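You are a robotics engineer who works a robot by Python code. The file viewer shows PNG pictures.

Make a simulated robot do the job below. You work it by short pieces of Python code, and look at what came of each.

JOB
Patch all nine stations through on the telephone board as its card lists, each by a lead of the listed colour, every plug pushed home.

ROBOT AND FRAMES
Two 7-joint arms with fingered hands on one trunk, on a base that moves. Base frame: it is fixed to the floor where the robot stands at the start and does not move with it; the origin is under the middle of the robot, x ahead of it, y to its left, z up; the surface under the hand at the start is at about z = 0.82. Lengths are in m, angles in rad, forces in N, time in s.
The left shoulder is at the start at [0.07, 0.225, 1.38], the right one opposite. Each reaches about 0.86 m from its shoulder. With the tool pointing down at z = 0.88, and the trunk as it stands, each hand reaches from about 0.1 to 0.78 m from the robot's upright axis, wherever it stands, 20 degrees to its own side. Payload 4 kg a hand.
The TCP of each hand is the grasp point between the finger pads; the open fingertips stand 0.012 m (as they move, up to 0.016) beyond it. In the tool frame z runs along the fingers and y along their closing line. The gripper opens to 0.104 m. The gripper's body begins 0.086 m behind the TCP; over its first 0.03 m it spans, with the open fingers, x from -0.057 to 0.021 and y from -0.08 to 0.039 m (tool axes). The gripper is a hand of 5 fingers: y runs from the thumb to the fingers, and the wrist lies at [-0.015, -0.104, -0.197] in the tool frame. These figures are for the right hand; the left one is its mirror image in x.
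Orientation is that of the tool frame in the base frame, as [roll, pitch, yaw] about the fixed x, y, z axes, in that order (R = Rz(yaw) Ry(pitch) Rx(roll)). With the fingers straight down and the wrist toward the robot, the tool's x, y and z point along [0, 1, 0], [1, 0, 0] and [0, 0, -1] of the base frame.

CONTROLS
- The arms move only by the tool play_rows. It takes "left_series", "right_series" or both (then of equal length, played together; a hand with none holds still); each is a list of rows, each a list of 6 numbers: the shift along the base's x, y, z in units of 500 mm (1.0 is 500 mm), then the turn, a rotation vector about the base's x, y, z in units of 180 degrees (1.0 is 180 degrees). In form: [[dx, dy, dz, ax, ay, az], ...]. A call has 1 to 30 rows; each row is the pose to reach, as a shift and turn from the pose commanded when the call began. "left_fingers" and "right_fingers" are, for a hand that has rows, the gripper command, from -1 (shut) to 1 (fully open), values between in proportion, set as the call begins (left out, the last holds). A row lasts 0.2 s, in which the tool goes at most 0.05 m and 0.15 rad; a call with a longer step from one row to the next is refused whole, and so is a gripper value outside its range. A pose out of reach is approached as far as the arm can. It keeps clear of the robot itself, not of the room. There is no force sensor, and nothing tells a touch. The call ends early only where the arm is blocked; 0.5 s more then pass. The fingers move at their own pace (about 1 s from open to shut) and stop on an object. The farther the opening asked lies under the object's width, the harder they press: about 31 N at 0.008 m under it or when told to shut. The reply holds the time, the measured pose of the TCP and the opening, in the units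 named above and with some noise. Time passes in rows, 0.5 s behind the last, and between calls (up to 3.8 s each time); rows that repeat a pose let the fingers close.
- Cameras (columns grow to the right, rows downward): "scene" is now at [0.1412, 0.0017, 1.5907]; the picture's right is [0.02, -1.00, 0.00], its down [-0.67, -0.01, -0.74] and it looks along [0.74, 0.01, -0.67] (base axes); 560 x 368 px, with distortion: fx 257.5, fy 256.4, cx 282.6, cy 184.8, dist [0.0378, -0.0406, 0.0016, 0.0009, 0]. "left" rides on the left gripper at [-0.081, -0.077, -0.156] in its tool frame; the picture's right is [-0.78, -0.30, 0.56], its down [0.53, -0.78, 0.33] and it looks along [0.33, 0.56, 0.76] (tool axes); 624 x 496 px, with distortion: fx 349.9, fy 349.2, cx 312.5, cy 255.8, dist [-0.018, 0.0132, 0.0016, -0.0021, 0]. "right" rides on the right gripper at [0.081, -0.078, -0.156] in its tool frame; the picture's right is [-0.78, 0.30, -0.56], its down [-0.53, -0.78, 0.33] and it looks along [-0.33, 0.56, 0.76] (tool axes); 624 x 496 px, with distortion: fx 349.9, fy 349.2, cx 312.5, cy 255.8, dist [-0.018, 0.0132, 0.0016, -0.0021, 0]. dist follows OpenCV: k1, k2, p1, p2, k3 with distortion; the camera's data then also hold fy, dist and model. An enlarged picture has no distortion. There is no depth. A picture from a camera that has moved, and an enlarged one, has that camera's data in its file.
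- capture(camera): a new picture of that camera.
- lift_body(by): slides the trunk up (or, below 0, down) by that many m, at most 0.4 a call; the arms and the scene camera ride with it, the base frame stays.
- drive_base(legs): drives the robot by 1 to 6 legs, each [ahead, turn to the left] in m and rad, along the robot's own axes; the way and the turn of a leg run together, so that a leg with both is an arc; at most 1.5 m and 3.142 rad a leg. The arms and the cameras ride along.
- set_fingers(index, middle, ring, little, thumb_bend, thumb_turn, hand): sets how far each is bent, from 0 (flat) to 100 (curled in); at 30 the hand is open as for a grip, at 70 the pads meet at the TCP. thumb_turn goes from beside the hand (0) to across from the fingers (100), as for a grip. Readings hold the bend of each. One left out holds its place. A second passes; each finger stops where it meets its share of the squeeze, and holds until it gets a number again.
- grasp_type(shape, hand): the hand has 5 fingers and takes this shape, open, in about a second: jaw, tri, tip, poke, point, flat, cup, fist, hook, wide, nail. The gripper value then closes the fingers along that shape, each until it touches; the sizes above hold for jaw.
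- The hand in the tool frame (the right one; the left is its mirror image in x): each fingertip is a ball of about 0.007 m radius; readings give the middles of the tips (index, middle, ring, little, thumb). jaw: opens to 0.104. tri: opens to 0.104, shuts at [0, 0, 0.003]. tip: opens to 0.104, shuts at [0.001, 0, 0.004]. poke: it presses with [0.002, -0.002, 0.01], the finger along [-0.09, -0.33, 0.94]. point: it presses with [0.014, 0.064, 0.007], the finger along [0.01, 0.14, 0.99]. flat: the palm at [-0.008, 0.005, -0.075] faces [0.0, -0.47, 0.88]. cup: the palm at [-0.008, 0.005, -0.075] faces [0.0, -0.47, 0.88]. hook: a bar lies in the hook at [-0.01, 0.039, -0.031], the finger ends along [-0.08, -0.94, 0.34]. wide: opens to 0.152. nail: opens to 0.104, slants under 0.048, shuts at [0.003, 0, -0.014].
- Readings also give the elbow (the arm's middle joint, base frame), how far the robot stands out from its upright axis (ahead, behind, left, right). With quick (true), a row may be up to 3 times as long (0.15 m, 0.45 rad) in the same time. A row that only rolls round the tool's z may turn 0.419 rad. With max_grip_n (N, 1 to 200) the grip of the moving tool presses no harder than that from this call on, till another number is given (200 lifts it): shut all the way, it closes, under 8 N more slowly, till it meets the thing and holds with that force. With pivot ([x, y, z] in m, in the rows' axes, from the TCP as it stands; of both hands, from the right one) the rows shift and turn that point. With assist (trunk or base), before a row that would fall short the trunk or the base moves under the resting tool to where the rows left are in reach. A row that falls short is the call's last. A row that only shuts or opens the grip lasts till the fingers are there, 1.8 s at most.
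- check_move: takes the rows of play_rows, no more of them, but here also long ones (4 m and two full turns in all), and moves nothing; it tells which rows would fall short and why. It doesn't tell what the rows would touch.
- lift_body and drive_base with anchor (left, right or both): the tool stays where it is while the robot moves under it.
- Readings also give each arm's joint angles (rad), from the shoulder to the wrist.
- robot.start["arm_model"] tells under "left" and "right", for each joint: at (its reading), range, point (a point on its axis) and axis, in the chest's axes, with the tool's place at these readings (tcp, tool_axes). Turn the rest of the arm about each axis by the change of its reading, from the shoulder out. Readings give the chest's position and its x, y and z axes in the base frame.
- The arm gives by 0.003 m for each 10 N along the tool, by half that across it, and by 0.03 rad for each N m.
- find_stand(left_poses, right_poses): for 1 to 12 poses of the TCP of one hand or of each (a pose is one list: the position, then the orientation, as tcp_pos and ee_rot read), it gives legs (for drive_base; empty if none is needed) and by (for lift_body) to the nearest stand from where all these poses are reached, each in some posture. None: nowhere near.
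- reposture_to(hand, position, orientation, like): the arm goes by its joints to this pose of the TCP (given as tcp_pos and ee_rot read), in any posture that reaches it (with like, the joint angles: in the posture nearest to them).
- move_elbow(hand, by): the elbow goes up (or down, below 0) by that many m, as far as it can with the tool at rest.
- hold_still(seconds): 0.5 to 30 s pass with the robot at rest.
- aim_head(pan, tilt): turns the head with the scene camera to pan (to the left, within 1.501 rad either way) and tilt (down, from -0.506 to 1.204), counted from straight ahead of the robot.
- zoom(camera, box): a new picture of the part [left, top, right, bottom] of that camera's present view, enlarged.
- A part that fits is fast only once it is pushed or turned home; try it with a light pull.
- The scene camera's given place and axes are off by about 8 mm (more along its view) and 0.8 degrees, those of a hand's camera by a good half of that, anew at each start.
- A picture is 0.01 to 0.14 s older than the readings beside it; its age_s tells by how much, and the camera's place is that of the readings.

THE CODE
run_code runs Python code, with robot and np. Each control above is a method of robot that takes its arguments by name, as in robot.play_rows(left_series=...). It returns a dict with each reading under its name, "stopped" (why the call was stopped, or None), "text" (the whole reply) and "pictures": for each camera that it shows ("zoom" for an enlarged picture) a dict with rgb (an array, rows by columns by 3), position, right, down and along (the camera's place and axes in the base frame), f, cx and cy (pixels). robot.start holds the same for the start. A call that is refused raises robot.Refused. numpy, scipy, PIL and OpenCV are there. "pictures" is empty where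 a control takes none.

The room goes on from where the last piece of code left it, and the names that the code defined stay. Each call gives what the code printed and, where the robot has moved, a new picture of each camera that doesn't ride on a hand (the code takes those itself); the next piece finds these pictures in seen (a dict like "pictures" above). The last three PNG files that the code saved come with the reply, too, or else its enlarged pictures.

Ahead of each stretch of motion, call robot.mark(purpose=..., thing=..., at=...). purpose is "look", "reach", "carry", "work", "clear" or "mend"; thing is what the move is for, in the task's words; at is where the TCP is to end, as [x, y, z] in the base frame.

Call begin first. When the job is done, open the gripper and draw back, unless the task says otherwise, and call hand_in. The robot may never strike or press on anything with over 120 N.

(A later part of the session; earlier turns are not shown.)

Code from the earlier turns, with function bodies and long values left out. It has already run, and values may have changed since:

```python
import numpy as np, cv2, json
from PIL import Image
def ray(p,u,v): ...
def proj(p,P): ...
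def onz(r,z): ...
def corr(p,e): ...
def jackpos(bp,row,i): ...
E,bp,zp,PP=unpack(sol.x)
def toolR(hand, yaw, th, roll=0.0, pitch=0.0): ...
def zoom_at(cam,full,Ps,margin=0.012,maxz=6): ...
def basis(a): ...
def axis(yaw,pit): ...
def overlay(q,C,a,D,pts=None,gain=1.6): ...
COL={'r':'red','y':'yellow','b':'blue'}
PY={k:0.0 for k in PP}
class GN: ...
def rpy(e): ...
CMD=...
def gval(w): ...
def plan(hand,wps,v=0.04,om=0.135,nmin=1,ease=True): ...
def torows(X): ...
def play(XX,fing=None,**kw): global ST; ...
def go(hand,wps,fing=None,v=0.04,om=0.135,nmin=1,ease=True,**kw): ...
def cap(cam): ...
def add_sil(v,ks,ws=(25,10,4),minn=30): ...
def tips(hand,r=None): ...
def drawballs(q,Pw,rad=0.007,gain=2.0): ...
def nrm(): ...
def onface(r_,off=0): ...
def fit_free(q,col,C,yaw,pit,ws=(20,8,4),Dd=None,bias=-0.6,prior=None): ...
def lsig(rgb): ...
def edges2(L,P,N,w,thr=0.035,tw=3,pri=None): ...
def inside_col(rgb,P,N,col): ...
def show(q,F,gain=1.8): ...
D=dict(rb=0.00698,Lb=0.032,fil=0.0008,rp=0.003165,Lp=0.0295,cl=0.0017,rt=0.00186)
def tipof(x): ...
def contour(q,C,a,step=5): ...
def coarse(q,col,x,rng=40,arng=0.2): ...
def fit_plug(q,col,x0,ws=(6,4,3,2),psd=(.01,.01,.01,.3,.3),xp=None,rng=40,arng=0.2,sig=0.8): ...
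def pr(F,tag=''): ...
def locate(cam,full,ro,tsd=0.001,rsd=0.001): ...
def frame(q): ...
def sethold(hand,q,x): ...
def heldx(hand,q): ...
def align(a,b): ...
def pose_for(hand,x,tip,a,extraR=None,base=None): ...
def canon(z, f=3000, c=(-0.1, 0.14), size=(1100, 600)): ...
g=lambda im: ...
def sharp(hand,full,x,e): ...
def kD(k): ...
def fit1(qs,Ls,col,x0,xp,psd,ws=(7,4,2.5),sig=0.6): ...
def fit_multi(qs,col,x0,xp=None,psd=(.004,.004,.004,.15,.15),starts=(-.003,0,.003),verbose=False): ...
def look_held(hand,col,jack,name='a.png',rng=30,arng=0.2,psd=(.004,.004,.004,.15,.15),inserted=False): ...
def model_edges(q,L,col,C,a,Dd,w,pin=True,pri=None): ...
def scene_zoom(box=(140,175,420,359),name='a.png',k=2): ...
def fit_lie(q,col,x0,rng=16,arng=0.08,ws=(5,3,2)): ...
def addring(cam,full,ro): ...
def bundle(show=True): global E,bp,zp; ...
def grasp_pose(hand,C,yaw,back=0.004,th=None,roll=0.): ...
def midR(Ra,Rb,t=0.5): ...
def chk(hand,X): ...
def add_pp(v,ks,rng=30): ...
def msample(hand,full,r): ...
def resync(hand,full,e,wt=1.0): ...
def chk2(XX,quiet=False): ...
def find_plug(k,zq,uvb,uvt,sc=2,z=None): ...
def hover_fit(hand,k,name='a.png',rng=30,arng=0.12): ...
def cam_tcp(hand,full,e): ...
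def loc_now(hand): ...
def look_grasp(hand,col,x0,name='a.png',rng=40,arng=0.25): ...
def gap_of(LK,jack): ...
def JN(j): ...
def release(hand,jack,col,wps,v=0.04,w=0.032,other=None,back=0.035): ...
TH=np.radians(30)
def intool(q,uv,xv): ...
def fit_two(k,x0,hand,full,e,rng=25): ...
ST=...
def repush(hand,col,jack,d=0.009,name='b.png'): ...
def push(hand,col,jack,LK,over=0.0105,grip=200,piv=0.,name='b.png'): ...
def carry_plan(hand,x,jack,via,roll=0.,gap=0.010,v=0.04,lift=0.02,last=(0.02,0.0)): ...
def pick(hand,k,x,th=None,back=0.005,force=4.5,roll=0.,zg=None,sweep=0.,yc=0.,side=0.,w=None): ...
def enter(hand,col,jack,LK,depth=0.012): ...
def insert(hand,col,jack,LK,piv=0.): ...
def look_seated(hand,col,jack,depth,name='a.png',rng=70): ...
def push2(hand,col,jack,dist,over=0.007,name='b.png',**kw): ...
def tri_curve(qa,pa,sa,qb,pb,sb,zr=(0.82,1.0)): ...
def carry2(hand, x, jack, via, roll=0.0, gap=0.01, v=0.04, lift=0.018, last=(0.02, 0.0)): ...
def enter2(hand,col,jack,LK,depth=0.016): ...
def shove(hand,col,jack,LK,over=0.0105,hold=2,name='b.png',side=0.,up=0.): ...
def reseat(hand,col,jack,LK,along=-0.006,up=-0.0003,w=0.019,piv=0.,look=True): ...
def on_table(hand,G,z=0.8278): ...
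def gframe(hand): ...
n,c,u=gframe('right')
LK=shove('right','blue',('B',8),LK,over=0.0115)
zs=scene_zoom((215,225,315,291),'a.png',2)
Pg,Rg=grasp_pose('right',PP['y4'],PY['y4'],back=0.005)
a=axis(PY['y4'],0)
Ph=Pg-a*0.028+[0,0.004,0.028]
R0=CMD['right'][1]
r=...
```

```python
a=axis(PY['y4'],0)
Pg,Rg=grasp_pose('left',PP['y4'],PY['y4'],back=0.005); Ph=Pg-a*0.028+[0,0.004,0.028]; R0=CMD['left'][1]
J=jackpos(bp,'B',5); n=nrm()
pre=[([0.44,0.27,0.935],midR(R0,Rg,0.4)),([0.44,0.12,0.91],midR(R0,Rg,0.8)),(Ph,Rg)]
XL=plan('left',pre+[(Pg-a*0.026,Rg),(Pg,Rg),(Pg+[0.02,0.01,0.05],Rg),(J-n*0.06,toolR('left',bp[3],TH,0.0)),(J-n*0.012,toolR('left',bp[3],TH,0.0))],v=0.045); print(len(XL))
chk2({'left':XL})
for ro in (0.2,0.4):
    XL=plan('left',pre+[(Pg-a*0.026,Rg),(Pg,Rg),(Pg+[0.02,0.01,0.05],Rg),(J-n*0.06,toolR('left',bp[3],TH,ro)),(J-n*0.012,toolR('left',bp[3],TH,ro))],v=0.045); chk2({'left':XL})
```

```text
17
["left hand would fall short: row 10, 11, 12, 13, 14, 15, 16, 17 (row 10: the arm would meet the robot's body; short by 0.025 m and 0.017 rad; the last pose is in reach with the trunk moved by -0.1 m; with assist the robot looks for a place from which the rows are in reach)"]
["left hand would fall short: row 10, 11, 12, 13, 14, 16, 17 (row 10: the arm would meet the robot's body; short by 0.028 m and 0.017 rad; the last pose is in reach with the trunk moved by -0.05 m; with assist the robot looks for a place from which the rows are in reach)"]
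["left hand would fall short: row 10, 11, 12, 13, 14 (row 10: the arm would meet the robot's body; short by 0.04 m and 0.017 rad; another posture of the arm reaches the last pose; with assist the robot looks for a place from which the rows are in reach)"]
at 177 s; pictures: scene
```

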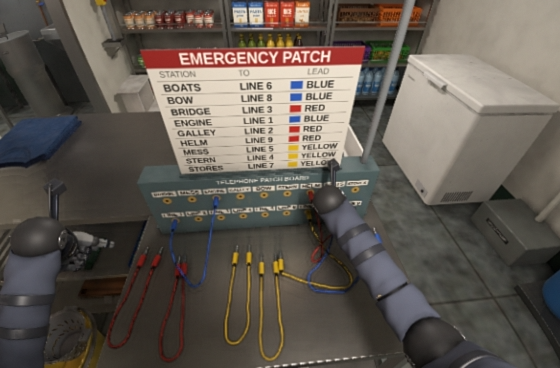

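```python
Pg,Rg=grasp_pose('right',PP['y4'],PY['y4'],back=0.005); Ph=Pg-a*0.028+[0,0.004,0.028]; P0,R0=CMD['right']
def short(XX):
    N=max(len(x) for x in XX.values()); args={h+'_series':torows(np.r_[X,np.repeat(X[-1:],N-len(X),0)]) for h,X in XX.items()}
    t=robot.check_move(**args)['text']; return 'OK' if 'fall short' not in t else t[t.find('fall short'):][:150]
for th_,yw,ro in ((30,0.1,0.3),(30,0.1,0.6),(30,0.5,0.3),(30,0.6,0.0),(22,0.1,0.1),(20,0.3,0.2),(40,0.1,0.3)):
    Rm=toolR('right',yw,np.radians(th_),ro)
    wps=[(P0-R0[:,2]*0.035,R0),([0.575,-0.16,0.93],midR(R0,Rm,0.4)),([0.51,-0.11,0.925],Rm),([0.485,-0.03,0.895],midR(Rm,Rg,0.3)),(Ph,Rg)]
    X=plan('right',wps+[(Pg-a*0.026,Rg),(Pg,Rg)]); print(th_,yw,ro,len(X),short({'right':X}))
print(ST['right_elbow'] if 'right_elbow' in ST else [k for k in ST if 'elbow' in k])
```

```text
30 0.1 0.3 12 OK
30 0.1 0.6 13 fall short: row 11 (row 11: the arm would meet the robot's body; short by 0.004 m and 0.017 rad; another posture of the arm reaches the last pose; wit
30 0.5 0.3 13 fall short: row 11 (row 11: the arm would meet the robot's body; short by 0.003 m and 0.017 rad; another posture of the arm reaches the last pose; wit
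30 0.6 0.0 14 fall short: row 12 (row 12: the arm would meet the robot's body; short by 0.007 m and 0.035 rad; another posture of the arm reaches the last pose; wit
22 0.1 0.1 11 fall short: row 8, 9, 10 (row 8: the arm would meet the robot's body; short by 0.028 m and 0.035 rad; another posture of the arm reaches the last pose
20 0.3 0.2 12 fall short: row 10 (row 10: the arm would meet the robot's body; short by 0.006 m and 0.017 rad; another posture of the arm reaches the last pose; wit
40 0.1 0.3 12 OK
[0.2704, -0.243, 1.0133]
at 177 s; pictures: scene
```

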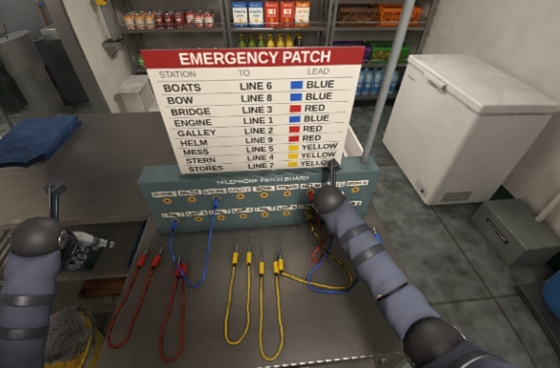

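```python
J=jackpos(bp,'B',5)
for thg in (30,25):
  Pg,Rg=grasp_pose('right',PP['y4'],PY['y4'],back=0.005,th=np.radians(thg)); Ph=Pg-a*0.028+[0,0.004,0.028]
  for ro in (0.2,0.4,0.6):
    Rm=toolR('right',0.1,np.radians(34),0.3)
    wps=[(P0-R0[:,2]*0.035,R0),([0.575,-0.16,0.93],midR(R0,Rm,0.4)),([0.51,-0.11,0.925],Rm),([0.485,-0.03,0.895],midR(Rm,Rg,0.3)),(Ph,Rg)]
    X=plan('right',wps+[(Pg-a*0.029+[0,0.006,0],Rg),(Pg,Rg),(Pg+[0.03,0.01,0.04],midR(Rg,toolR('right',bp[3],np.radians(thg),ro))),(J-n*0.06,toolR('right',bp[3],np.radians(thg),ro)),(J-n*0.04,toolR('right',bp[3],np.radians(thg),ro)),(J-n*0.01,toolR('right',bp[3],np.radians(31),ro))]); print(thg,ro,len(X),short({'right':X}))
```

```text
30 0.2 16 OK
30 0.4 16 OK
30 0.6 18 OK
25 0.2 16 fall short: row 9, 10 (row 9: the arm would meet the robot's body; short by 0.009 m and 0.052 rad; another posture of the arm reaches the last pose; w
25 0.4 17 fall short: row 10, 11 (row 10: the arm would meet the robot's body; short by 0.032 m and 0.087 rad; another posture of the arm reaches the last pose;
25 0.6 18 fall short: row 9, 10 (row 9: the arm would meet the robot's body; short by 0.007 m and 0.035 rad; another posture of the arm reaches the last pose; w
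at 177 s; pictures: scene
```

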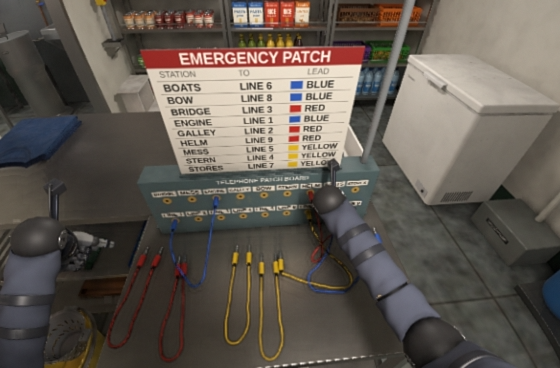

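```python
thg=np.radians(33)
Pg,Rg=grasp_pose('right',PP['y4'],PY['y4'],back=0.005,th=thg); Ph=Pg-a*0.028+[0,0.004,0.028]
Rm=toolR('right',0.1,np.radians(35),0.3)
r=release('right',('B',8),'blue',[([0.575,-0.16,0.93],midR(R0,Rm,0.4)),([0.51,-0.11,0.925],Rm),([0.485,-0.03,0.895],midR(Rm,Rg,0.3)),(Ph,Rg)],w=0.026)
if r:
    H=hover_fit('right','y4',name='a.png')
    Image.fromarray(H['full']['rgb']).resize((1248,992)).save('b.png')
```

```text
OK
right rows 11 tcp [0.4779, 0.0194, 0.8623] err mm [0.4 1.1 1.8] rot [-0.002 -0.007 -0.003] w 0.0262 q [ 0.43 -0.13 -1.11  1.42 -0.51 -1.99  2.58]
["right joints allow a turn about the tool's z of: [0.0, -3.665]"]
rings ['B6'] e [-0.0001  0.0008  0.0001 -0.0002 -0.     -0.0001] res 0.0
lying [ 0.5123  0.0185  0.8274  0.0813 -0.    ] {'side': (121, 121), 'front': (15, 32), 'rear': (12, 12), 'pin': (96, 96), 'tip': (17, 17)} moved [-0.      0.0005 -0.      0.0025 -0.    ]
free [ 0.5121  0.0189  0.8285  0.0742 -0.0175] tip [0.5574 0.0223 0.8277] 164 113 0.07
true-CMD mm [0.8 0.3 1.1]
at 181 s; pictures: scene, a.png, b.png
```

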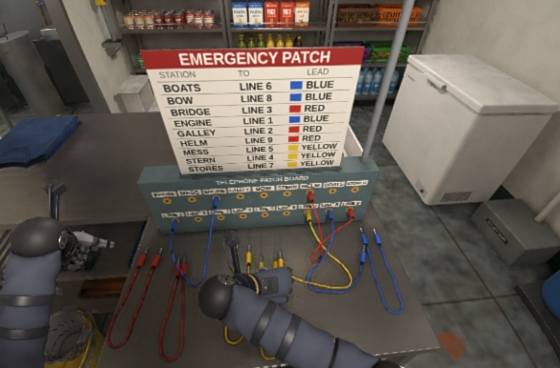

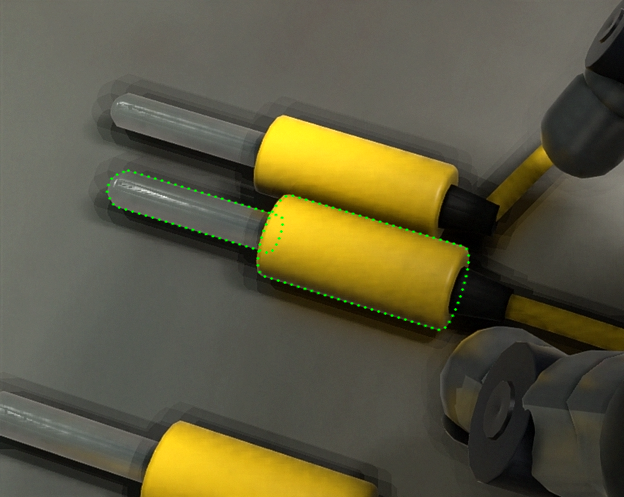

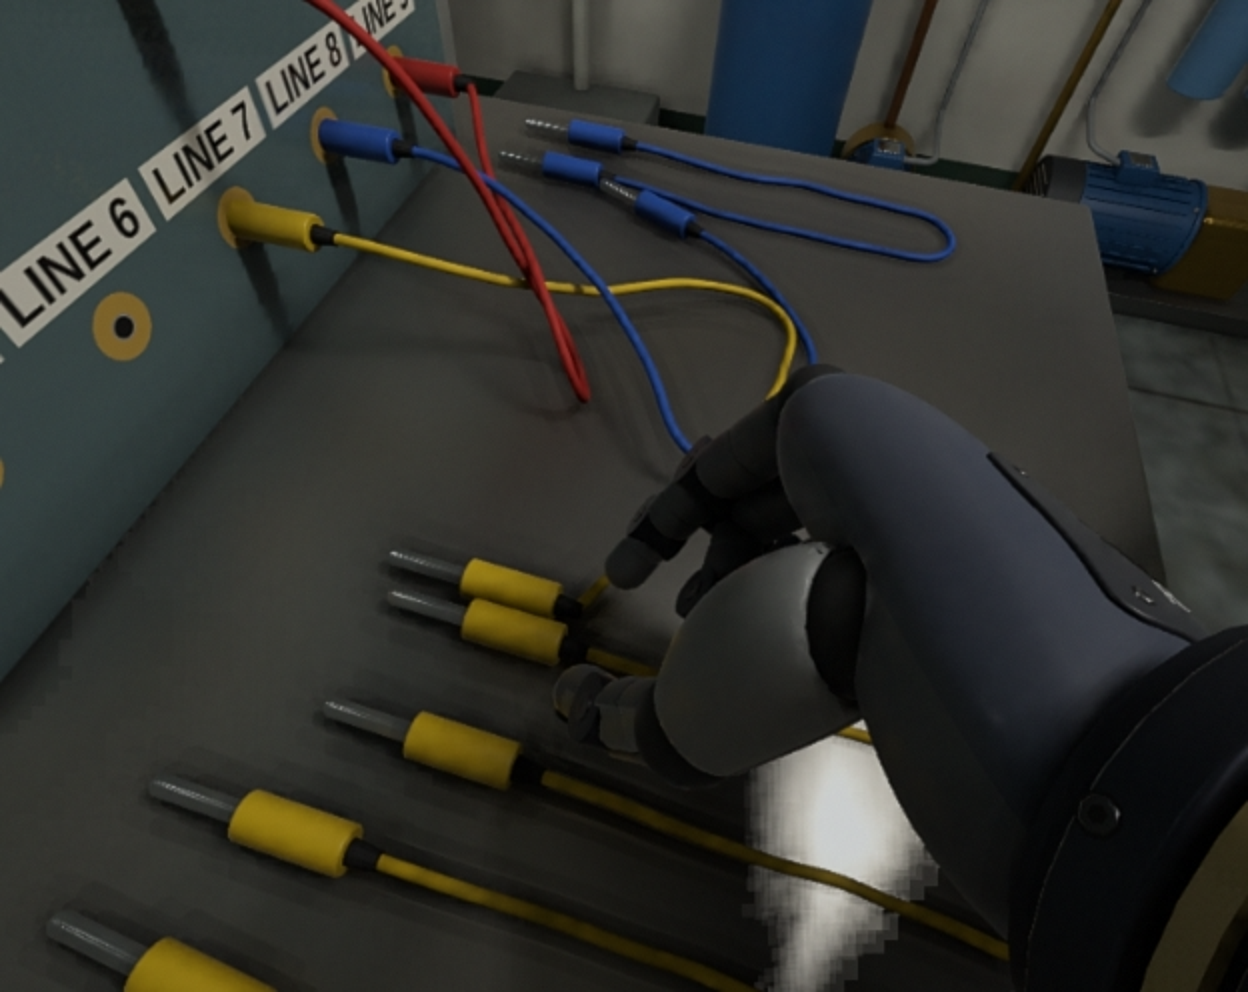

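```python
x=H['F']['x']; a=axis(x[3],0); l=np.array([-a[1],a[0],0])
Pg,Rg=grasp_pose('right',x[:2],x[3],back=0.005,th=thg)
def pp(al,la,z): return (Pg+a*(al+5)*1e-3+l*la*1e-3+[0,0,z*1e-3],Rg)
X=plan('right',[pp(-33,6.5,10),pp(-32,6.5,2),pp(-26,5.5,1),pp(-18.5,2,1),pp(-5,1.5,0.3)],v=0.009)
print(len(X))
if chk2({'right':X}):
    robot.mark(purpose='reach',thing='yellow plug for LINE 5',at=Pg.tolist())
    r=play({'right':X},{'right':gval(0.018)}); print(tips('right')[[0,4]])
    PP['y4']=x[:2]; PY['y4']=x[3]
    H=hover_fit('right','y4',name='a.png',rng=60,arng=0.2)
    Image.fromarray(H['full']['rgb']).resize((1248,992)).save('b.png')
```

```text
8
OK
right rows 8 tcp [0.505, 0.0186, 0.8331] err mm [-0.3  0.1  0.3] rot [ 0.    -0.007 -0.005] w 0.0193 q [ 0.6  -0.1  -1.28  1.26 -0.23 -1.93  2.77]
["right joints allow a turn about the tool's z of: [0.349, -3.491]"]
[[ 0.0004  0.016   0.0038]
 [-0.0002 -0.0176  0.0025]]
rings ['B6'] e [-0.0012  0.0001 -0.0006  0.     -0.0002 -0.0001] res 0.0
lying [0.5209 0.0095 0.8274 0.1771 0.    ] {'side': (56, 60), 'front': (1, 1), 'rear': (0, 0), 'pin': (40, 45), 'tip': (5, 6)} moved [ 0.0086 -0.009   0.      0.0958  0.    ]
free [ 0.5214  0.0099  0.828   0.1523 -0.0497] tip [0.5664 0.0168 0.8257] 54 42 0.28
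true-CMD mm [0.2 0.6 0.2]
at 183 s; pictures: scene, a.png, b.png
```

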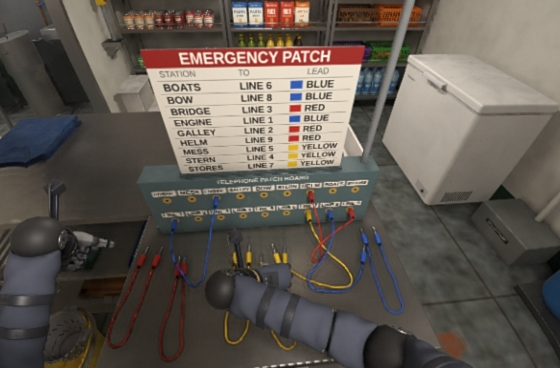

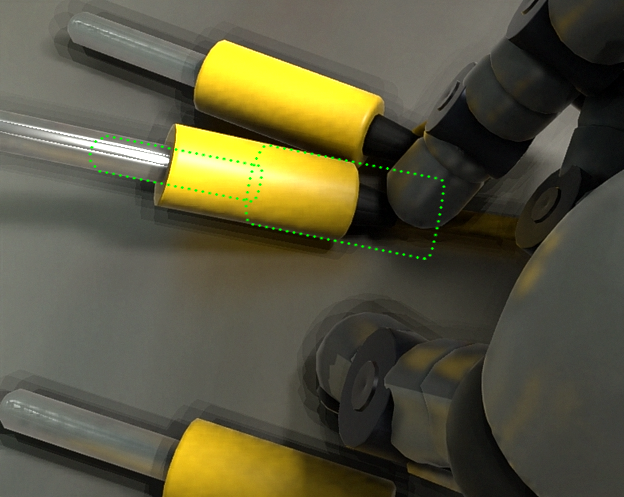

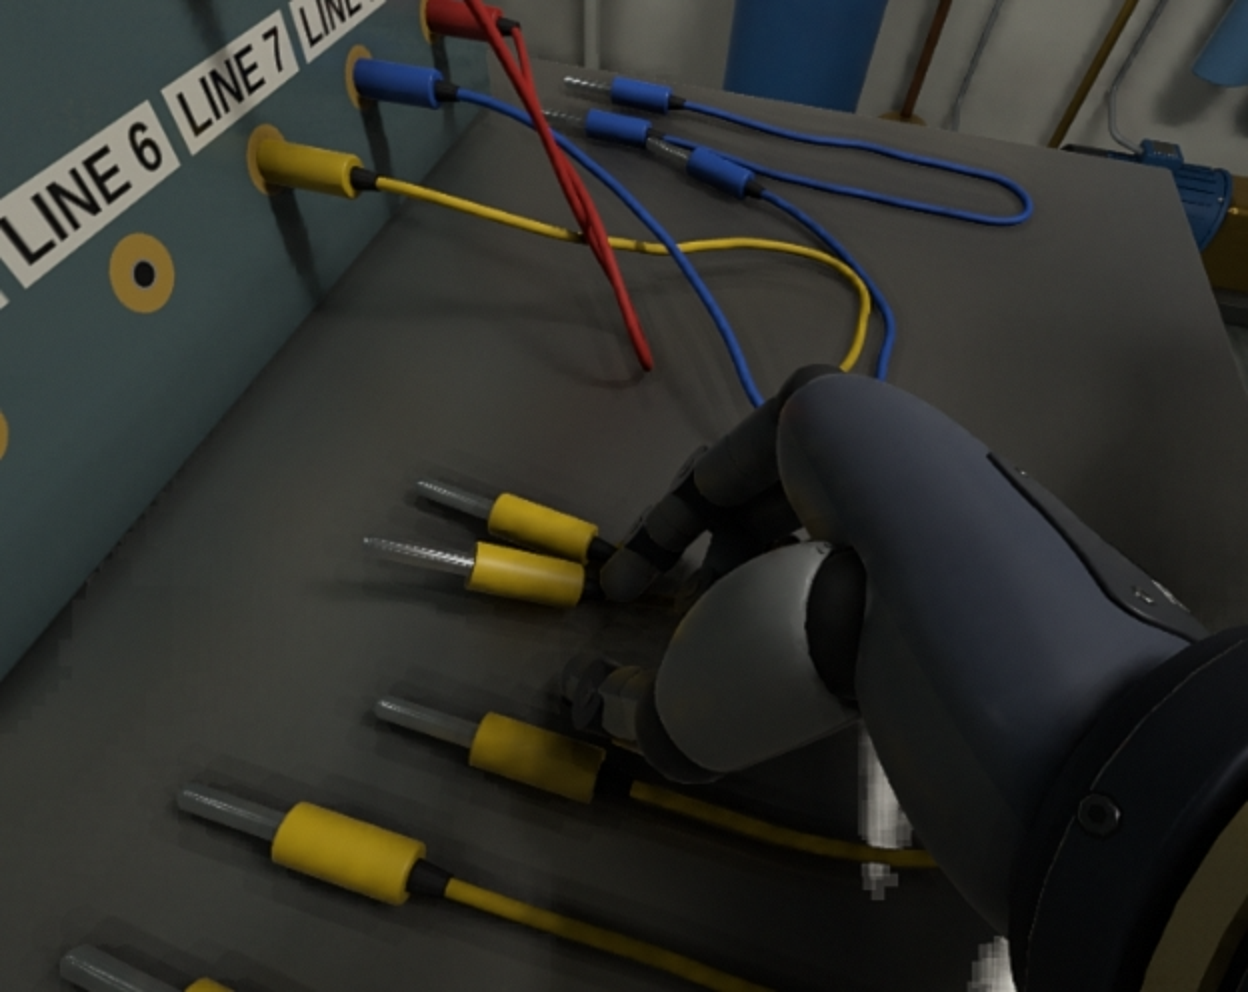

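```python
P0,R0=CMD['right']
X=plan('right',[(P0+l*0.012-a*0.004,R0)],v=0.005)
if chk2({'right':X}):
    robot.mark(purpose='mend',thing='yellow plug for LINE 5',at=(P0+l*0.012).tolist())
    r=play({'right':X},{'right':gval(0.008)}); print(tips('right')[[0,4]])
    full=cap('right'); z=zoom_at('right',full,[[0.49,0.02,0.827],[0.59,0.0,0.827],[0.52,0.06,0.827]],0.012); Image.fromarray(z['rgb']).resize((1248,992)).save('b.png'); qz=corr(z,E['right'])
```

```text
OK
right rows 4 tcp [0.4998, 0.0313, 0.8326] err mm [-0.7  0.6 -0.4] rot [ 0.    -0.007 -0.003] w 0.0087 q [ 0.66 -0.12 -1.38  1.23 -0.1  -1.94  2.86]
["right joints allow a turn about the tool's z of: [0.349, -3.491]"]
[[ 0.0026  0.009   0.0032]
 [-0.0002 -0.0106  0.0023]]
at 184 s; pictures: scene, b.png
```

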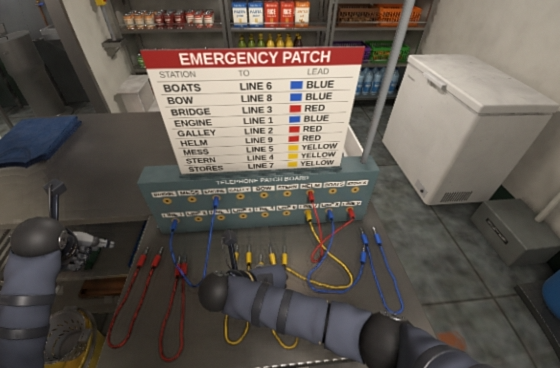

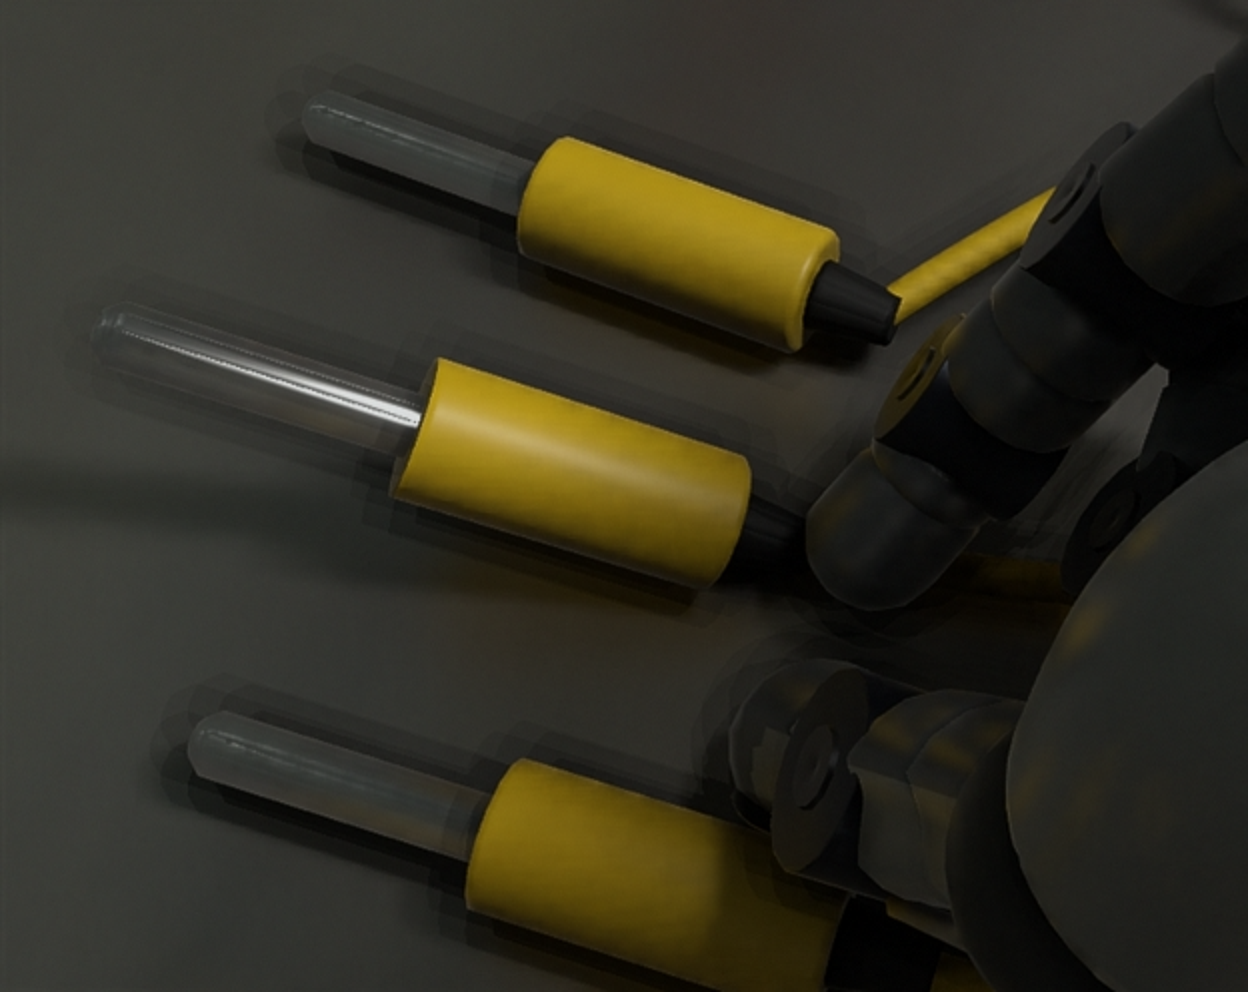

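```python
def fit_at(q,k,uvb,uvt,sc=2,z=None,rng=15,free=False):
    z=zp if z is None else z
    C=onz(ray(q,uvb[0]/sc,uvb[1]/sc),z); T=onz(ray(q,uvt[0]/sc,uvt[1]/sc),z); x=np.r_[C,np.arctan2(T[1]-C[1],T[0]-C[0]),0]
    F=fit_lie(q,COL[k[0]],x,rng=rng,arng=0.15); PP[k]=F['x'][:2]; PY[k]=F['x'][3]; print(k,F['x'],F['parts']); return F
F5=fit_at(qz,'y5',(675,243),(305,110)); F3=fit_at(qz,'y3',(665,890),(190,738))
C=onz(ray(qz,572/2,472/2),0.832); x0=np.r_[C,0.1,0.35]
F4=fit_multi([qz],'yellow',coarse(qz,'yellow',x0,30,0.2),psd=(.01,.01,.004,.3,.3)); pr(F4,'y4')
Image.fromarray(overlay(qz,F4['x'][:3],axis(*F4['x'][3:5]),D,None,1.8)).save('a.png')
print(CMD['right'][0]+tips('right')[[0,4]]@CMD['right'][1].T)
```

```text
y5 [ 0.5388 -0.0057  0.8274 -0.0074 -0.    ] {'side': (90, 90), 'front': (25, 25), 'rear': (8, 10), 'pin': (69, 69), 'tip': (13, 13)}
y3 [ 0.5097  0.0588  0.8274  0.085  -0.    ] {'side': (73, 76), 'front': (29, 29), 'rear': (0, 0), 'pin': (90, 90), 'tip': (16, 16)}
y4 [0.5341 0.0271 0.8329 0.2955 0.436 ] tip [0.5736 0.0391 0.8521] 137 106 0.07
[[0.5052 0.022  0.8317]
 [0.5007 0.0413 0.831 ]]
at 184 s; pictures: a.png
```

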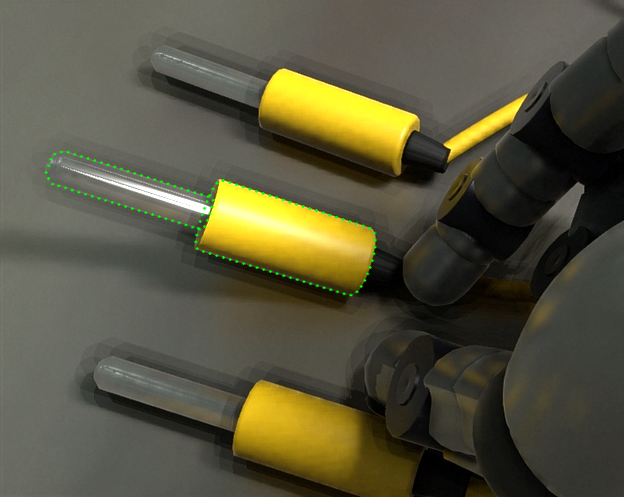

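```python
PP['y4']=F4['x'][:2]+[0.002,0.0006]; PY['y4']=F4['x'][3]
Pg,Rg=grasp_pose('right',PP['y4'],PY['y4'],back=0.004,th=thg); P0,R0=CMD['right']
X=plan('right',[(P0+[0,0,0.014],R0),(Pg+[-0.008,-0.002,0.02],Rg)],v=0.015)
if chk2({'right':X}):
    robot.mark(purpose='reach',thing='yellow plug for LINE 5',at=Pg.tolist())
    r=play({'right':X},{'right':gval(0.02)})
    H=hover_fit('right','y4',name='a.png',rng=60,arng=0.25)
    Image.fromarray(H['full']['rgb']).resize((1248,992)).save('b.png')
```

```text
OK
right rows 4 tcp [0.5224, 0.0224, 0.8515] err mm [-0.3 -0.6 -1. ] rot [-0.004 -0.001 -0.002] w 0.0216 q [ 0.73  0.02 -1.42  1.4  -0.06 -1.85  2.71]
["right joints allow a turn about the tool's z of: [0.698, -5.934]"]
rings ['B5', 'B6'] e [-0.0001  0.0002  0.0007 -0.0008  0.0001  0.0006] res 0.3
lying [0.5317 0.0234 0.8274 0.4312 0.    ] {'side': (84, 88), 'front': (30, 31), 'rear': (29, 29), 'pin': (102, 102), 'tip': (17, 17)} moved [-0.0044 -0.0043  0.      0.1357  0.    ]
free [ 0.5316  0.0235  0.8278  0.4295 -0.004 ] tip [0.573  0.0425 0.8276] 143 119 0.04
true-CMD mm [-1.3 -0.4 -0.3]
at 187 s; pictures: scene, a.png, b.png
```

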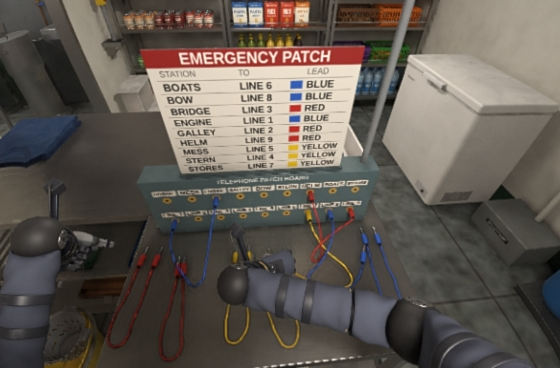

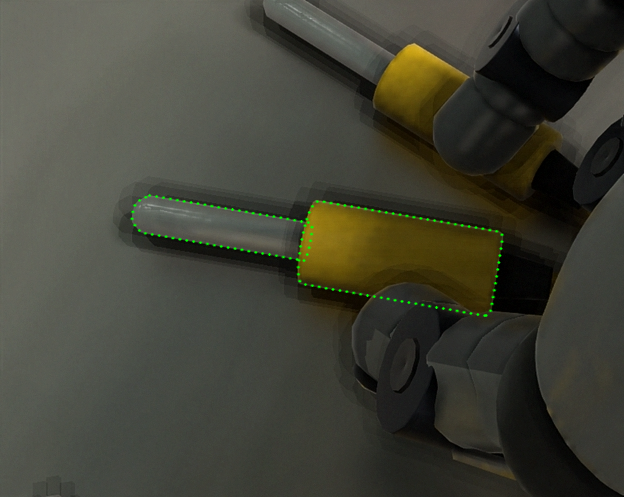

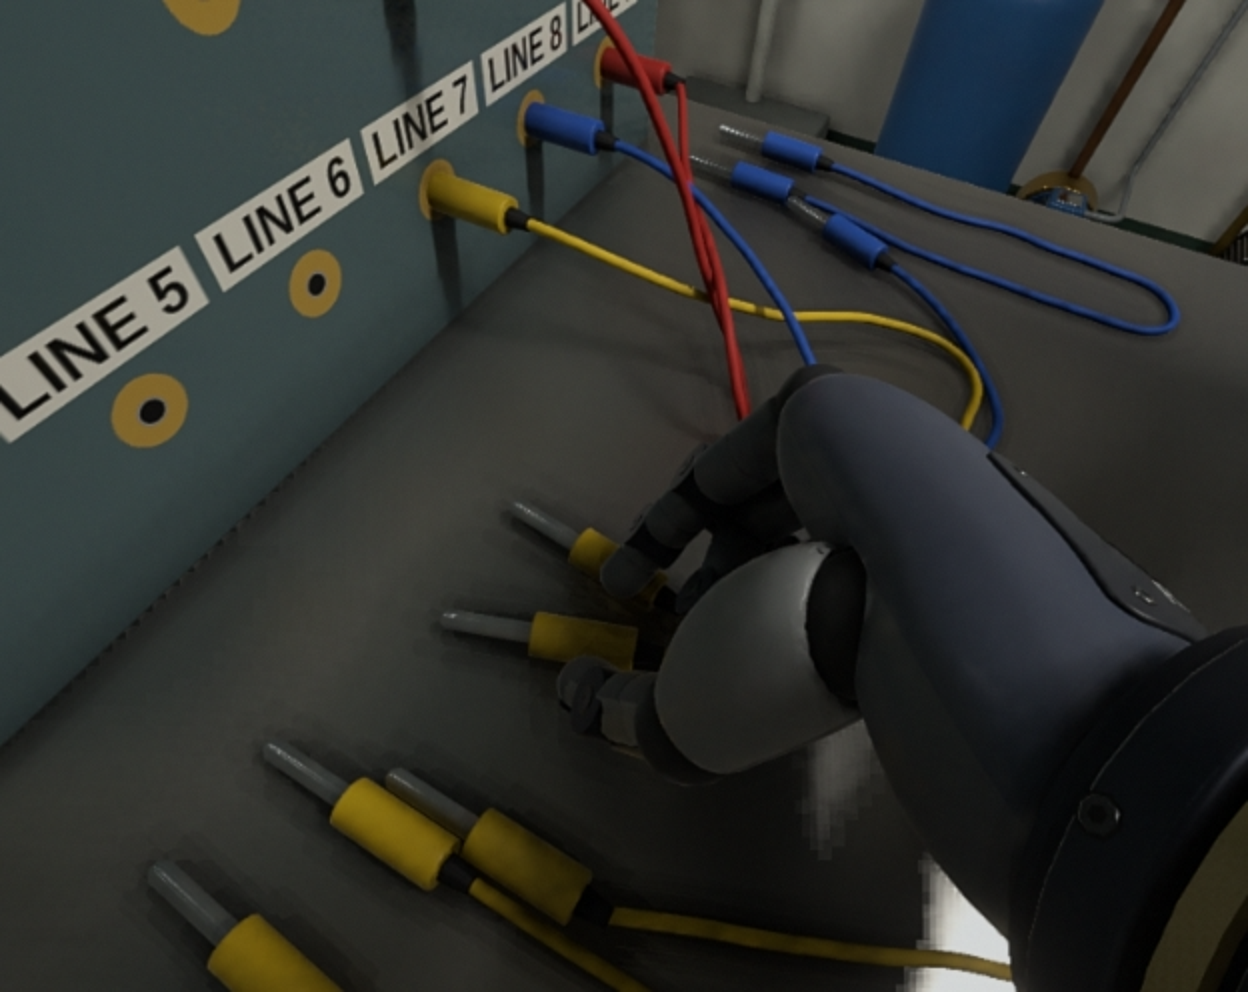

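```python
G=pick('right','y4',H['F']['x'],th=thg,back=-0.001,force=4.5,side=0.0025)
Image.fromarray(G['full']['rgb']).resize((1248,992)).save('b.png')
```

```text
right rows 3 tcp [0.531, 0.0241, 0.8324] err mm [ 0.8 -0.2 -0.1] rot [-0.    -0.001  0.002] w 0.0216 q [ 0.73  0.06 -1.46  1.4  -0.07 -1.7   2.65]
["right joints allow a turn about the tool's z of: [0.873, -3.142]"]
right rows 3 tcp [0.5308, 0.0239, 0.8324] err mm [ 0.6 -0.4 -0.1] rot [ 0.001 -0.001  0.002] w 0.008 q [ 0.73  0.06 -1.46  1.4  -0.07 -1.7   2.65]
["right joints allow a turn about the tool's z of: [0.873, -3.142]"]
[[ 0.0013  0.0103  0.0038]
 [ 0.0004 -0.0141  0.0026]] 189.2
seen tcp [0.5303 0.0243 0.8327] -CMD mm [ 0.1 -0.   0.2] 2
grasp [0.531  0.0264 0.8268 0.4326 0.0025] tip [0.5723 0.0455 0.8269] 266 324 0.36
 k 0.992 {'side': (166, 188), 'front': (80, 104), 'rear': (20, 26), 'pin': (296, 296), 'tip': (28, 28)} moved [-0.0007  0.003  -0.0006  0.0014  0.0025]
 pads mid: along 0.9 above axis 3.7 mm
at 189 s; pictures: scene, a.png, b.png
```

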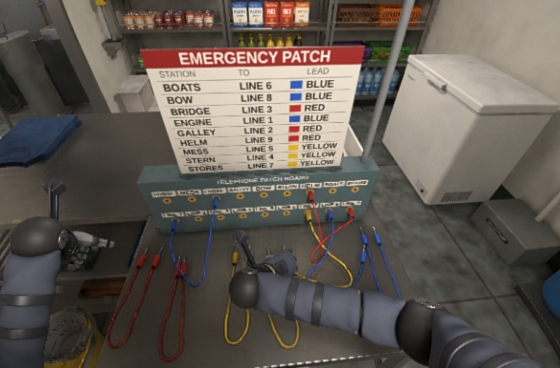

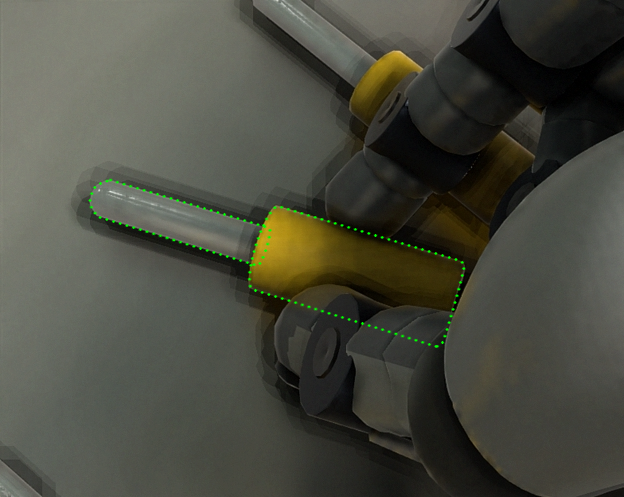

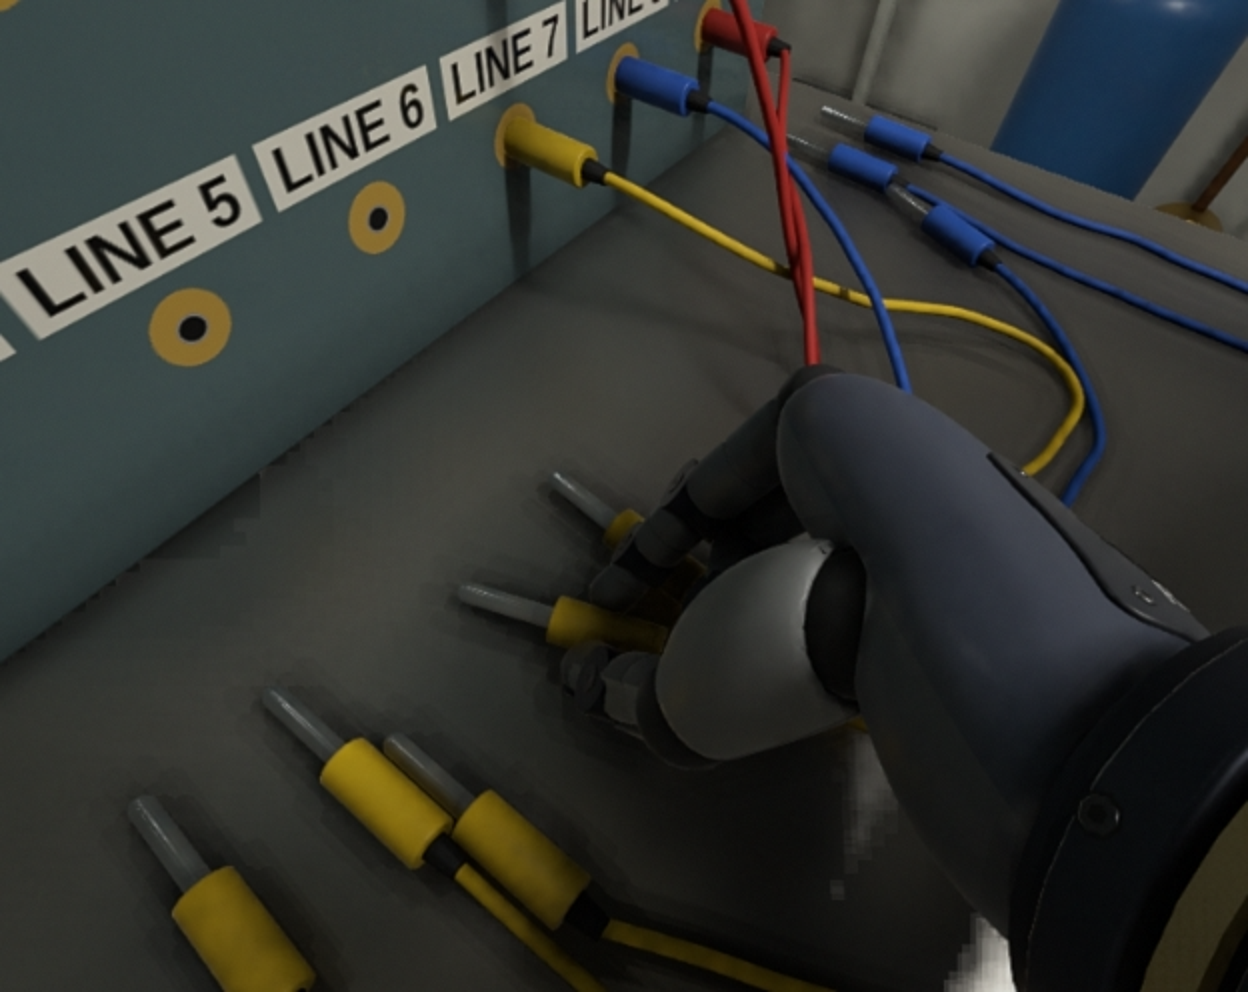

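```python
def do_carry(hand,col,jack,X,Pt,box=None):
    global LK,zs
    print(len(X),Pt)
    if not chk2({hand:X}): return False
    robot.mark(purpose='carry',thing='%s plug to %s'%(col,JN(jack)),at=Pt.tolist())
    r=play({hand:X})
    try: LK=look_held(hand,col,jack,rng=50,arng=0.3)
    except Exception as e: print('ERR',e)
    Image.fromarray(cap(hand)['rgb']).resize((1248,992)).save('b.png')
    zs=scene_zoom(box or (140,175,420,359),'c.png',2); return True
xg=on_table('right',G)
X,Pt=carry2('right',xg,('B',5),[([0.555,0.036,0.872],0.25,33,0.15)],roll=0.3,v=0.03,last=(0.015,0.0))
do_carry('right','yellow',('B',5),X,Pt)
```

```text
6 [0.6013 0.0464 0.8843]
OK
right rows 6 tcp [0.6014, 0.0467, 0.8846] err mm [0.1 0.3 0.3] rot [0.002 0.003 0.003] w 0.0074 q [ 0.87 -0.07 -1.23  1.17  0.18 -1.67  2.8 ]
["right joints allow a turn about the tool's z of: [0.698, -2.793]"]
rings ['T4', 'T5', 'T6', 'B4', 'B5', 'B6'] e [ 0.0004  0.0012 -0.0007  0.0004  0.0008  0.0008] res 1.1
held [0.602  0.05   0.8795 0.1357 0.0186] tip [0.6471 0.0562 0.8804] 268 258 0.23
 k 0.982 {'side': (165, 182), 'front': (79, 96), 'rear': (24, 30), 'pin': (233, 238), 'tip': (25, 25)} change in hand [-0.0001 -0.0001 -0.0004  0.0299  0.0235]
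 tip-jack mm: along -10.4 left 1.7 up 0.0 | yaw err 0.031 pitch 0.019
at 191 s; pictures: scene, a.png, b.png, c.png
```

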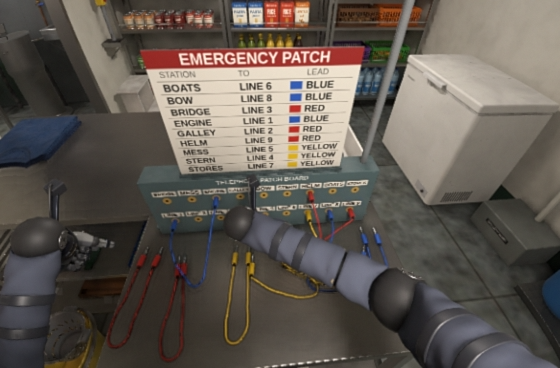

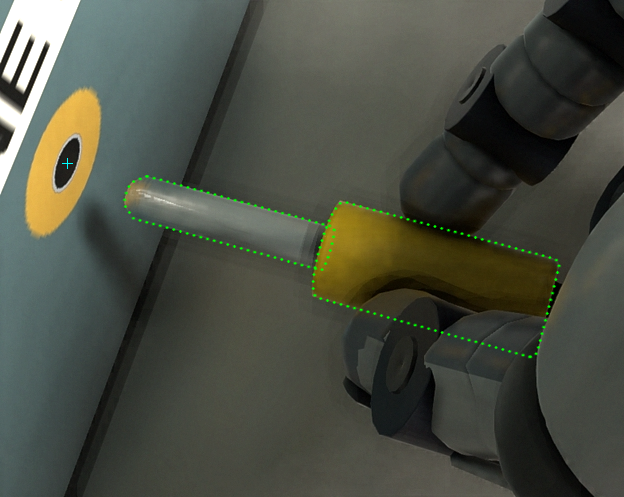

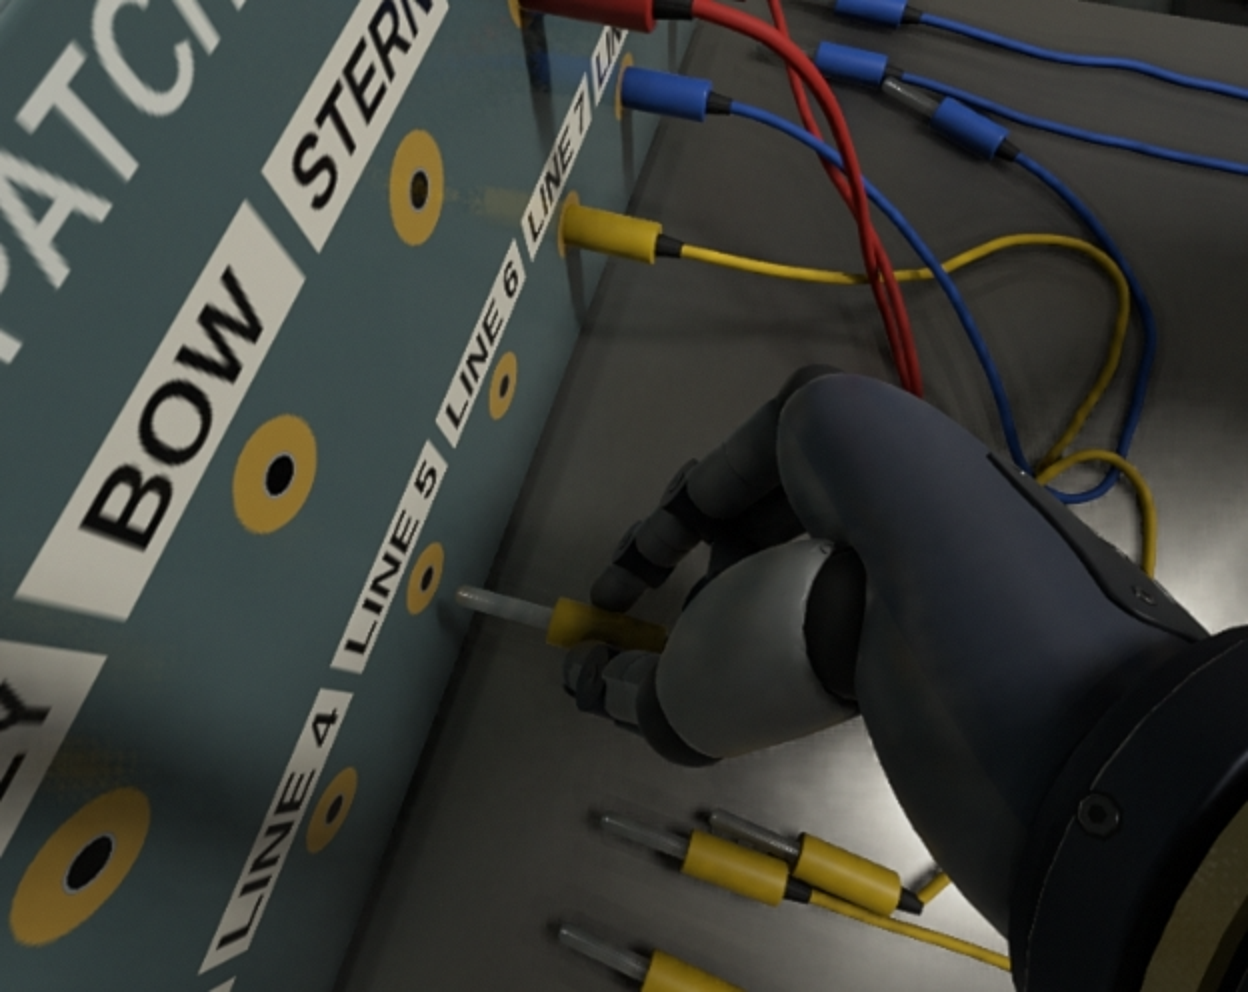

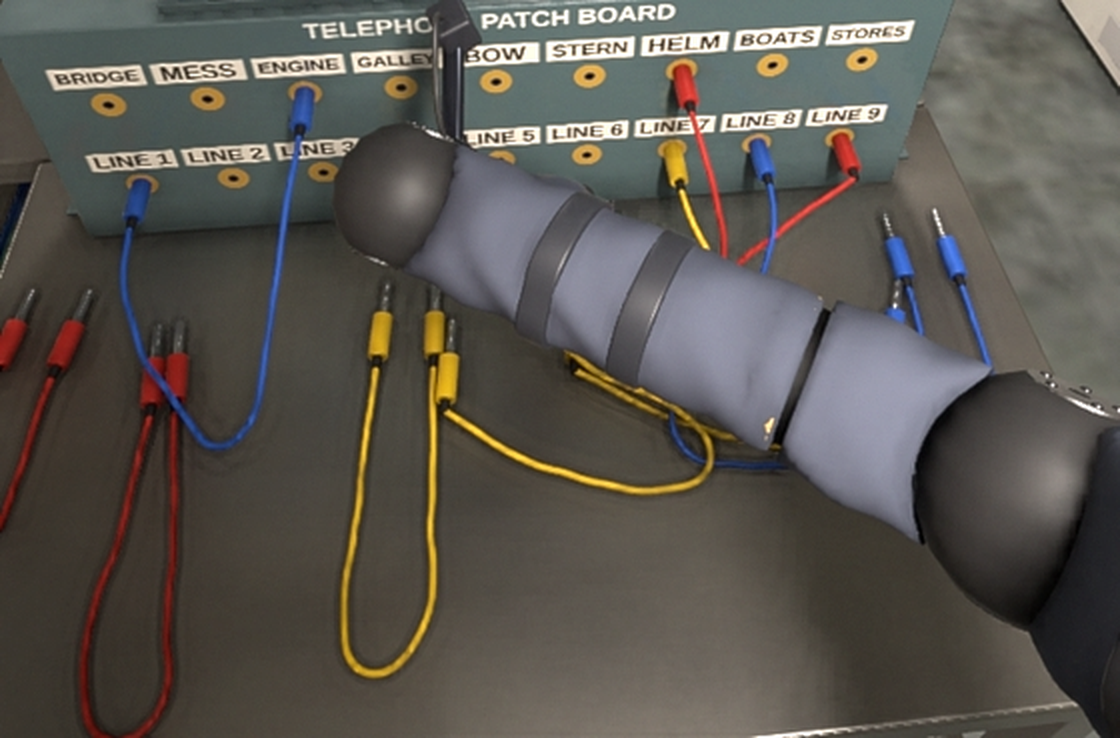

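```python
LK=enter2('right','yellow',('B',5),LK,depth=0.013)
if gap_of(LK,('B',5))>0.008:
    LK=reseat('right','yellow',('B',5),LK,up=-0.002)
    print(tips('right')[[0,4]])
```

```text
right rows 4 tcp [0.6247, 0.0476, 0.8841] err mm [ 0.1 -1.  -1. ] rot [0.003 0.005 0.002] w 0.0074 q [ 0.98 -0.11 -1.32  1.02  0.33 -1.6   2.85]
["right joints allow a turn about the tool's z of: [0.524, -2.793]"]
seen tcp [0.623  0.049  0.8848] -CMD mm [-1.6  0.4 -0.3] 4
in jack [0.6232 0.0521 0.8794 0.106  0.0495] tip [0.6684 0.0569 0.8817] 247 173 0.29
{'side': (145, 172), 'front': (91, 103), 'rear': (11, 13), 'pin': (173, 181), 'tip': (0, 0)}
 depth 10.8; pads mid: along 1.9 left -0.7 up 3.5
right rows 2 tcp [0.6175, 0.0492, 0.8801] err mm [ 0.9  0.  -0.1] rot [0.003 0.001 0.   ] w 0.0161 q [ 0.98 -0.1  -1.36  1.04  0.35 -1.6   2.88]
["right joints allow a turn about the tool's z of: [0.524, -3.142]"]
seen tcp [0.6169 0.0492 0.8798] -CMD mm [ 0.3  0.  -0.3] 4
in jack [0.6233 0.0518 0.8798 0.1173 0.0681] tip [0.6684 0.0571 0.8829] 465 186 0.34
{'side': (326, 343), 'front': (98, 108), 'rear': (41, 53), 'pin': (186, 189), 'tip': (0, 0)}
 depth 10.9; pads mid: along -5.1 left -0.3 up -3.2
 in grip frame: across 1.2 out -3.0
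[[-0.0005  0.0168  0.0049]
 [-0.0007 -0.018   0.0028]]
at 194 s; pictures: scene, a.png
```

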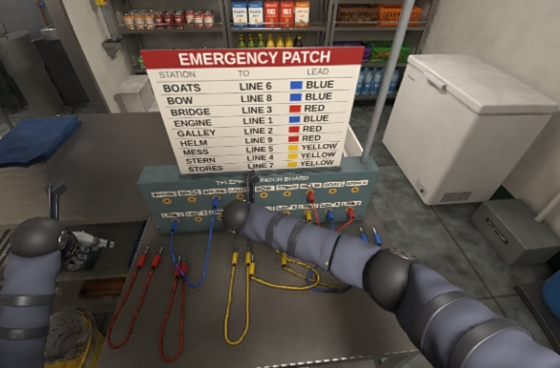

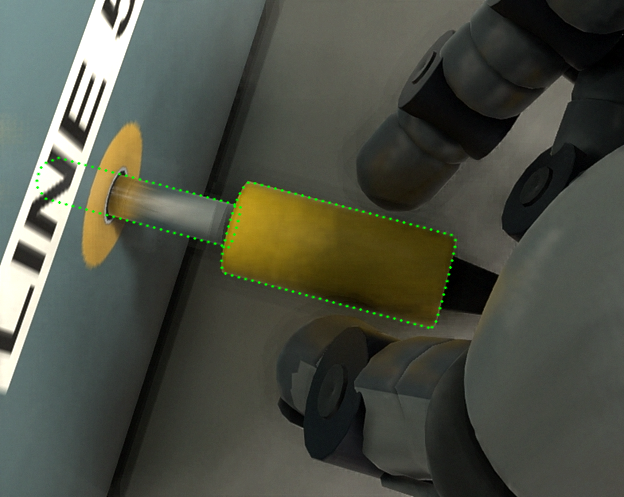

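```python
def shove(hand,col,jack,LK,over=0.011,hold=2,name='b.png',side=0.,up=0.):
    n=nrm(); t=np.array([-n[1],n[0],0]); P0,R0_=CMD[hand]; dist=0.030-gap_of(LK,jack)+over
    X=plan(hand,[(P0+n*dist+t*side+[0,0,up],R0_)],v=0.009)
    X=np.r_[np.zeros((hold,6)),X,X[-1:],X[-1:]-np.r_[n*(over-0.002),0,0,0]]
    if not chk2({hand:X}): return LK
    r=play({hand:X},{hand:-1},max_grip_n=200); print(tips(hand)[[0,4]])
    return look_seated(hand,col,jack,0.029,name,rng=50)
LK=shove('right','yellow',('B',5),LK,up=0.0005)
```

```text
OK
right rows 9 tcp [0.6348, 0.056, 0.8737] err mm [-2.9  4.6 -7. ] rot [ 0.007  0.013 -0.   ] w 0.006 q [ 1.03 -0.15 -1.41  0.89  0.42 -1.52  2.87]
["right joints allow a turn about the tool's z of: [0.524, -2.967]"]
[[ 0.0013  0.0079  0.003 ]
 [-0.0051 -0.0038 -0.0015]]
seen tcp [0.6347 0.0564 0.8732] -CMD mm [-3.   5.  -7.4] 4
in jack [ 0.635   0.0523  0.8806  0.1327 -0.0093] tip [0.6801 0.0583 0.8802] 253 30 0.17
{'side': (250, 258), 'front': (0, 0), 'rear': (3, 4), 'pin': (30, 36), 'tip': (0, 0)}
 depth 22.6; pads mid: along -1.2 left 2.7 up -9.6
at 196 s; pictures: scene, b.png
```

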